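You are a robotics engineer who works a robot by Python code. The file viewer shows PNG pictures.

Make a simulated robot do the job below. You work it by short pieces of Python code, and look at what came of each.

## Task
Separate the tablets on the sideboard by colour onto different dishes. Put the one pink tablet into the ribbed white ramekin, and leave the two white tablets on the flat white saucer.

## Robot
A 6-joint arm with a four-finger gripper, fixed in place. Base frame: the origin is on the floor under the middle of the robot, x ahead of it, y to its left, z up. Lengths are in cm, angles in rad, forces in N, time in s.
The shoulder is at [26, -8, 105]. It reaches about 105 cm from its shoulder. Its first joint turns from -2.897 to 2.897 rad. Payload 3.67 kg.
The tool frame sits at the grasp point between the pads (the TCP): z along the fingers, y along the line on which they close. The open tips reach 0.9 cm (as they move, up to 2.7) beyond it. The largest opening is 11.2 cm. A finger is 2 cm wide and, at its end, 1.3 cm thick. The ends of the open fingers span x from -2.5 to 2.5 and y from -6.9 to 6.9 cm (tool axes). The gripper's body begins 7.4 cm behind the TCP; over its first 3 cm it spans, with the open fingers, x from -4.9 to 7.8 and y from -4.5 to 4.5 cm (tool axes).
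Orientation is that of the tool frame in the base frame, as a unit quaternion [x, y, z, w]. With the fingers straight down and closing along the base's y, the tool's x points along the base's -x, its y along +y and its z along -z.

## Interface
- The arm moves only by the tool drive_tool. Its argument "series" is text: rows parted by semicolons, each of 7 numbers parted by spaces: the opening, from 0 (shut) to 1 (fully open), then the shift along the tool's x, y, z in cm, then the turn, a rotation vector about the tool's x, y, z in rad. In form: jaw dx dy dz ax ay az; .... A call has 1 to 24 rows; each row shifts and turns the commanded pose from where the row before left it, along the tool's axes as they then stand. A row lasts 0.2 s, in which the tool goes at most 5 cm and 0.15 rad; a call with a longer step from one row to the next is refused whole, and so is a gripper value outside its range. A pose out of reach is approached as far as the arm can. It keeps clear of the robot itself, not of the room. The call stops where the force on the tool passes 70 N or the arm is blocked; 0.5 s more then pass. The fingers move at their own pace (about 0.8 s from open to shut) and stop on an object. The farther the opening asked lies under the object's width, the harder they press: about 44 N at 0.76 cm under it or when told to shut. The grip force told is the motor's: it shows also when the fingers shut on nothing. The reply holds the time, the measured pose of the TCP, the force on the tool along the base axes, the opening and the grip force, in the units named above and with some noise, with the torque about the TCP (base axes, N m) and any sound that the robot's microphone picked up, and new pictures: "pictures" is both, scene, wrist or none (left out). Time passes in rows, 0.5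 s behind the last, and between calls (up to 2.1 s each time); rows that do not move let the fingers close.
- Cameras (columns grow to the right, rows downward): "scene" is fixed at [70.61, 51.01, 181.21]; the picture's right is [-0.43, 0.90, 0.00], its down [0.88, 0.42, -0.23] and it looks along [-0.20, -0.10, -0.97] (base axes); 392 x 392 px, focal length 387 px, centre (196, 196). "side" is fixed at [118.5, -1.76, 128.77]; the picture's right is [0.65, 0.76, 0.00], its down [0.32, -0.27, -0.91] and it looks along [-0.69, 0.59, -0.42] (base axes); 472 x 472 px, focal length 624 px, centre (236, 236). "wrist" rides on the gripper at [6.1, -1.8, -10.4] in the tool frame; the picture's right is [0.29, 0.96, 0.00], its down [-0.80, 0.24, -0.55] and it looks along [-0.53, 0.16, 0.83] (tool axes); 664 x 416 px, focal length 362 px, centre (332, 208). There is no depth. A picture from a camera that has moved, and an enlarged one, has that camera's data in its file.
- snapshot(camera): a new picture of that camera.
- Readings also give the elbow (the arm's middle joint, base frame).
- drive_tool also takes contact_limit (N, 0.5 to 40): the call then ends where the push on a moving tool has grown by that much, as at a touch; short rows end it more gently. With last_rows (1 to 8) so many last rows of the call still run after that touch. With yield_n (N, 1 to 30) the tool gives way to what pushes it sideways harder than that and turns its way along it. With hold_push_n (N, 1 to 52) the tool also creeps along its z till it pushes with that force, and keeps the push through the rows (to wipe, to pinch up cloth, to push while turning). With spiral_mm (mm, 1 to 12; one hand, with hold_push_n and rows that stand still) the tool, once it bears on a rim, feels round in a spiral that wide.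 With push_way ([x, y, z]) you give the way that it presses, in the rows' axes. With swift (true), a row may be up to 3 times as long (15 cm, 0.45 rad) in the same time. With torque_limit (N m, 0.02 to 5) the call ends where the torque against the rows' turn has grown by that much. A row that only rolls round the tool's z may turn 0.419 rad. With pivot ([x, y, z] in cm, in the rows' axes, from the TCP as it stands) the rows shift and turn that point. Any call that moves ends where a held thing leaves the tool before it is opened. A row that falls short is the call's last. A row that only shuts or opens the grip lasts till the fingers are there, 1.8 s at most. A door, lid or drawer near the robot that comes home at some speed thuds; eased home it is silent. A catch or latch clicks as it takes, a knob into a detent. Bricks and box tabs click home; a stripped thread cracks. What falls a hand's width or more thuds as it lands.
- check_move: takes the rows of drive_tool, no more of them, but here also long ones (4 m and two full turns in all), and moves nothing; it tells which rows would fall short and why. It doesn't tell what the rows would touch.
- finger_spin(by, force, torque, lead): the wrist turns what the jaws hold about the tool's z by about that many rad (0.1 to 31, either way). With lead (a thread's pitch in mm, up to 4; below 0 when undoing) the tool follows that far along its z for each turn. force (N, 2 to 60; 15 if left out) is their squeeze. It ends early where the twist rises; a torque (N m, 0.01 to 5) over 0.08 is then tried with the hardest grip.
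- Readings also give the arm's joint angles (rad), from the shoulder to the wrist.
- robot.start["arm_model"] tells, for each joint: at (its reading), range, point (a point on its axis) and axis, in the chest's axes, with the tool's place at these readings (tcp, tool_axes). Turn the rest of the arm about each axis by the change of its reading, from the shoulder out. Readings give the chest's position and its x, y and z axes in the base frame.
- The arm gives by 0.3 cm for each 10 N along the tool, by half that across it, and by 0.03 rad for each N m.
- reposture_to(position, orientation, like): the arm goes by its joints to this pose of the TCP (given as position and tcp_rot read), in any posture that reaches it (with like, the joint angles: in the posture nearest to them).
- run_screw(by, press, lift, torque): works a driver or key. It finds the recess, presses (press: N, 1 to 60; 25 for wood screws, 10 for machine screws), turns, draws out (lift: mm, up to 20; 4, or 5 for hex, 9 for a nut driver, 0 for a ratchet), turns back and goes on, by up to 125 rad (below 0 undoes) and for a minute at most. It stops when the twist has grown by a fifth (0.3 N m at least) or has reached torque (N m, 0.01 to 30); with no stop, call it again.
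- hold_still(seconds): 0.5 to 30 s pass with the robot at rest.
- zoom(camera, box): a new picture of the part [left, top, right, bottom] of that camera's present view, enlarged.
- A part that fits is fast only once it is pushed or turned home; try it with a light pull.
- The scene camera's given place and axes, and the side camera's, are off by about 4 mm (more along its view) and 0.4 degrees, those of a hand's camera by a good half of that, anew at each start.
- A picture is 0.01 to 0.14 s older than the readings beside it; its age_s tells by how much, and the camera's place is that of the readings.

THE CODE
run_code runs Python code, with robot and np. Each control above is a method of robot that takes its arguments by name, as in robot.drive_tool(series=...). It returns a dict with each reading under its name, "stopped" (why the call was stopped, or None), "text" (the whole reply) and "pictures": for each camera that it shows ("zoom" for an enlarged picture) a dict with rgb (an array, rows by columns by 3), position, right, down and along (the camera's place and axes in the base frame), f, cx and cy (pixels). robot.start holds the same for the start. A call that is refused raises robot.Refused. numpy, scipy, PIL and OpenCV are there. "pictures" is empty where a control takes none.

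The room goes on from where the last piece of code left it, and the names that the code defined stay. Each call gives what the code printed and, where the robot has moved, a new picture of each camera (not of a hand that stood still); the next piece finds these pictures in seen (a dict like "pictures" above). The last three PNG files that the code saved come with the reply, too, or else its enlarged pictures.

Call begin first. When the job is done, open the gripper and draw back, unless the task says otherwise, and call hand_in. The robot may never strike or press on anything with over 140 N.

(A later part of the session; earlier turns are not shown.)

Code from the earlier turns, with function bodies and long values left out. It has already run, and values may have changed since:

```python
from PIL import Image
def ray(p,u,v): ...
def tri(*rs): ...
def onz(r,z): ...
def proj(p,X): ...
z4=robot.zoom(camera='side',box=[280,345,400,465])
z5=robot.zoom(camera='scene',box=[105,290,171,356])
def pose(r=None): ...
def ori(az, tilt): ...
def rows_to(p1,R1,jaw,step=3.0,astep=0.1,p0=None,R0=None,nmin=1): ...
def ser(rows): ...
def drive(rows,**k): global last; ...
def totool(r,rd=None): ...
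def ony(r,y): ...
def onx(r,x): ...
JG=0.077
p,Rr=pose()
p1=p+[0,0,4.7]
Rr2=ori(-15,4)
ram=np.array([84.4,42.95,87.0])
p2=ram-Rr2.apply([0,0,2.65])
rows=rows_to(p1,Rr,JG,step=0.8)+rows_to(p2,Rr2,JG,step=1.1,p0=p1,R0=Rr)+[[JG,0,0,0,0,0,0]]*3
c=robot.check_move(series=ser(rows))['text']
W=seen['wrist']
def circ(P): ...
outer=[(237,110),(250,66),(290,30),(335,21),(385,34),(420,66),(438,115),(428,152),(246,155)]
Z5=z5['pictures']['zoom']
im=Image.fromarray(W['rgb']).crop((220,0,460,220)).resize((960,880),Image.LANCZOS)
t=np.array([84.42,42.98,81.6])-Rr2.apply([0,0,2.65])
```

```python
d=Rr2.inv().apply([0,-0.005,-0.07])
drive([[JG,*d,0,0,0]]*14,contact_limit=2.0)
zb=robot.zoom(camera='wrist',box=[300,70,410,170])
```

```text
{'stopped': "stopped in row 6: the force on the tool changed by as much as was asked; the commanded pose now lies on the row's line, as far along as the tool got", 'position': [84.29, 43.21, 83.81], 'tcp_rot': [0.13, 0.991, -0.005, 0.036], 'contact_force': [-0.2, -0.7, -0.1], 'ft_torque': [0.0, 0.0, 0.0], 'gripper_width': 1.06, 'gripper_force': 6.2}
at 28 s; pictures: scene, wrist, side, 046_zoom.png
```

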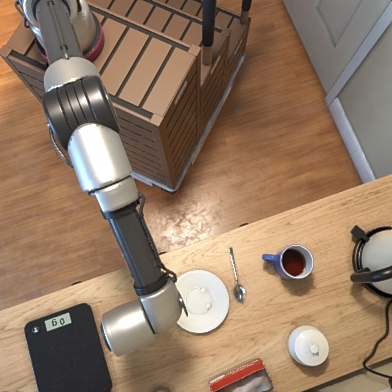

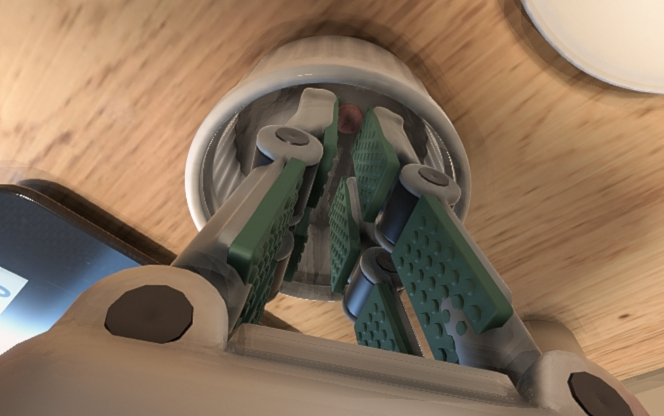

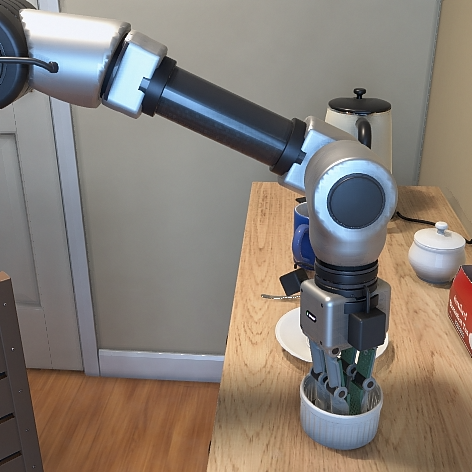

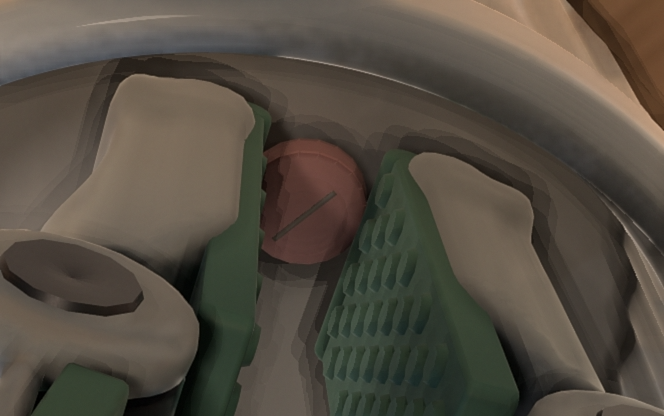

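```python
JO=0.14
drive([[JO,0,0,0,0,0,0]]*4)
zb=robot.zoom(camera='wrist',box=[300,70,410,170])
```

```text
{'stopped': None, 'position': [84.33, 43.21, 83.8], 'tcp_rot': [0.13, 0.991, -0.006, 0.035], 'contact_force': [-0.2, 0.0, -0.1], 'ft_torque': [0.02, 0.02, 0.0], 'gripper_width': 1.51, 'gripper_force': 0.1}
at 30 s; pictures: scene, wrist, side, 049_zoom.png
```

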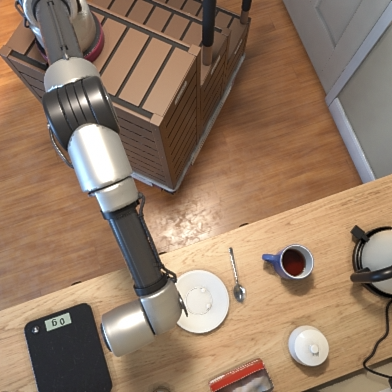

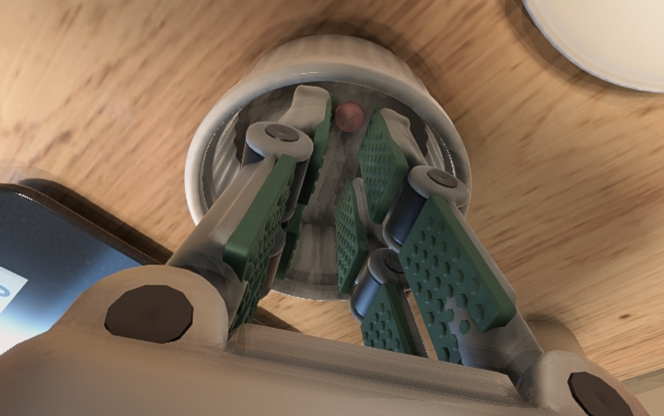

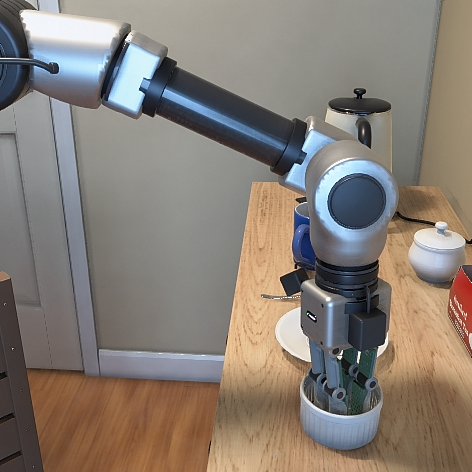

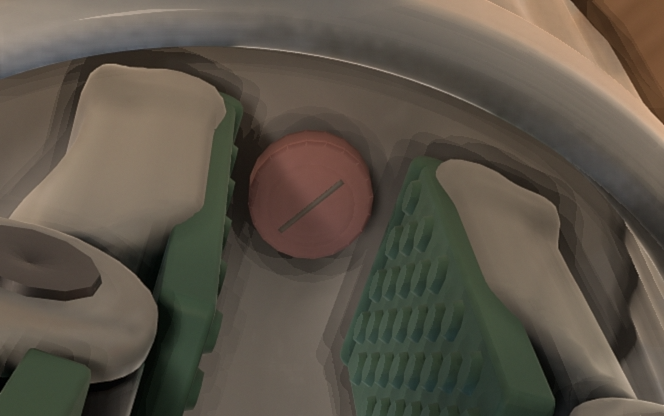

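```python
d=Rr2.inv().apply([0,0,1.0])
drive([[JO,*(d*0.4),0,0,0]]*5+[[JO,*(d*0.8),0,0,0]]*8+[[JO,0,0,0,0,0,0]]*2)
```

```text
{'stopped': None, 'position': [84.29, 43.21, 92.33], 'tcp_rot': [0.13, 0.991, -0.006, 0.035], 'contact_force': [0.4, 0.1, 0.5], 'ft_torque': [0.02, -0.01, -0.02], 'gripper_width': 1.51, 'gripper_force': 0.0}
at 33 s; pictures: scene, wrist, side
```

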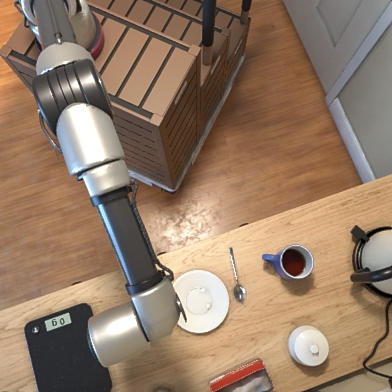

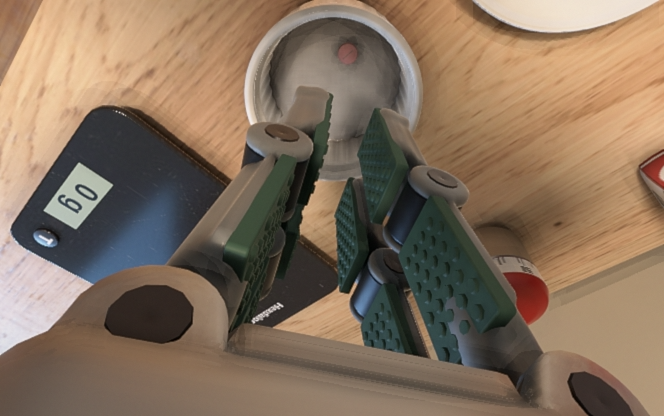

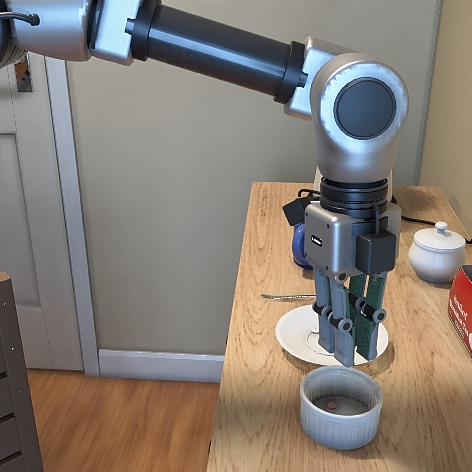

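```python
p,Rr=pose()
p1=p+[-5,-2,7]
p2=np.array([50,40,110.]);R2=ori(0,0)
rows=rows_to(p1,Rr,JO,step=2)+rows_to(p2,R2,1.0,step=2.5,p0=p1,R0=Rr)+[[1,0,0,0,0,0,0]]*2
c=robot.check_move(series=ser(rows))['text'];print(len(rows),c)
if 'every row is in reach' in c:
    drive(rows)
    f1=robot.zoom(camera='scene',box=[100,240,260,392])
    f2=robot.zoom(camera='side',box=[255,285,425,455])
```

```text
20 every row is in reach
{'stopped': None, 'position': [50.0, 39.86, 110.04], 'tcp_rot': [-0.001, 1.0, 0.001, 0.0], 'contact_force': [-0.2, 1.0, -0.2], 'ft_torque': [0.01, -0.01, 0.01], 'gripper_width': 11.24, 'gripper_force': 0.1}
at 37 s; pictures: scene, wrist, side, 055_zoom.png, 056_zoom.png
```

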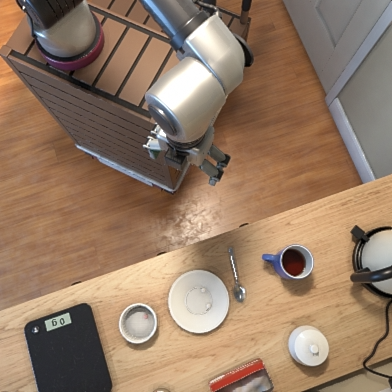

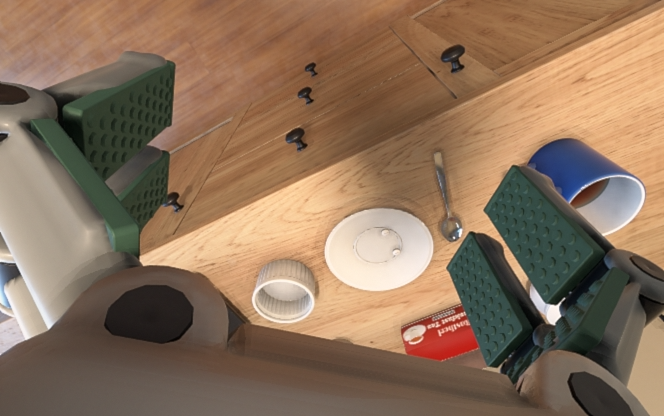

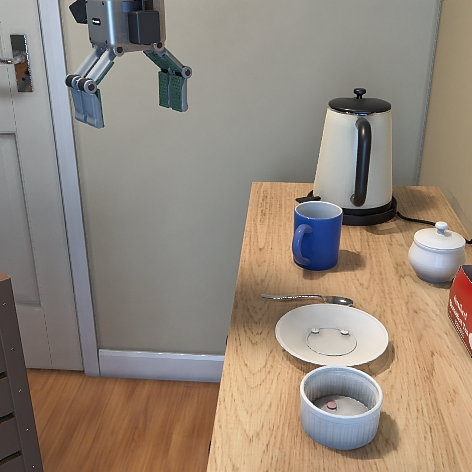

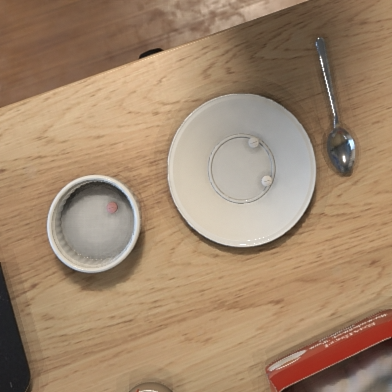

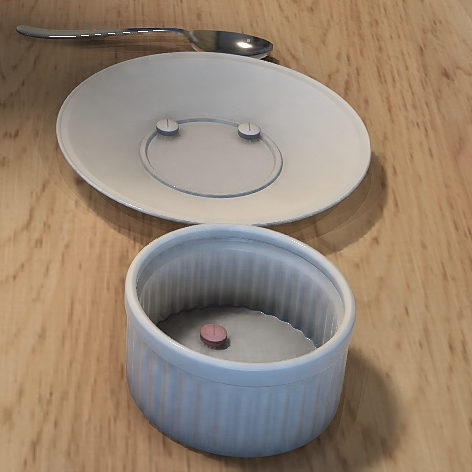

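Request:
hand_in()

```text
Handed in.
```

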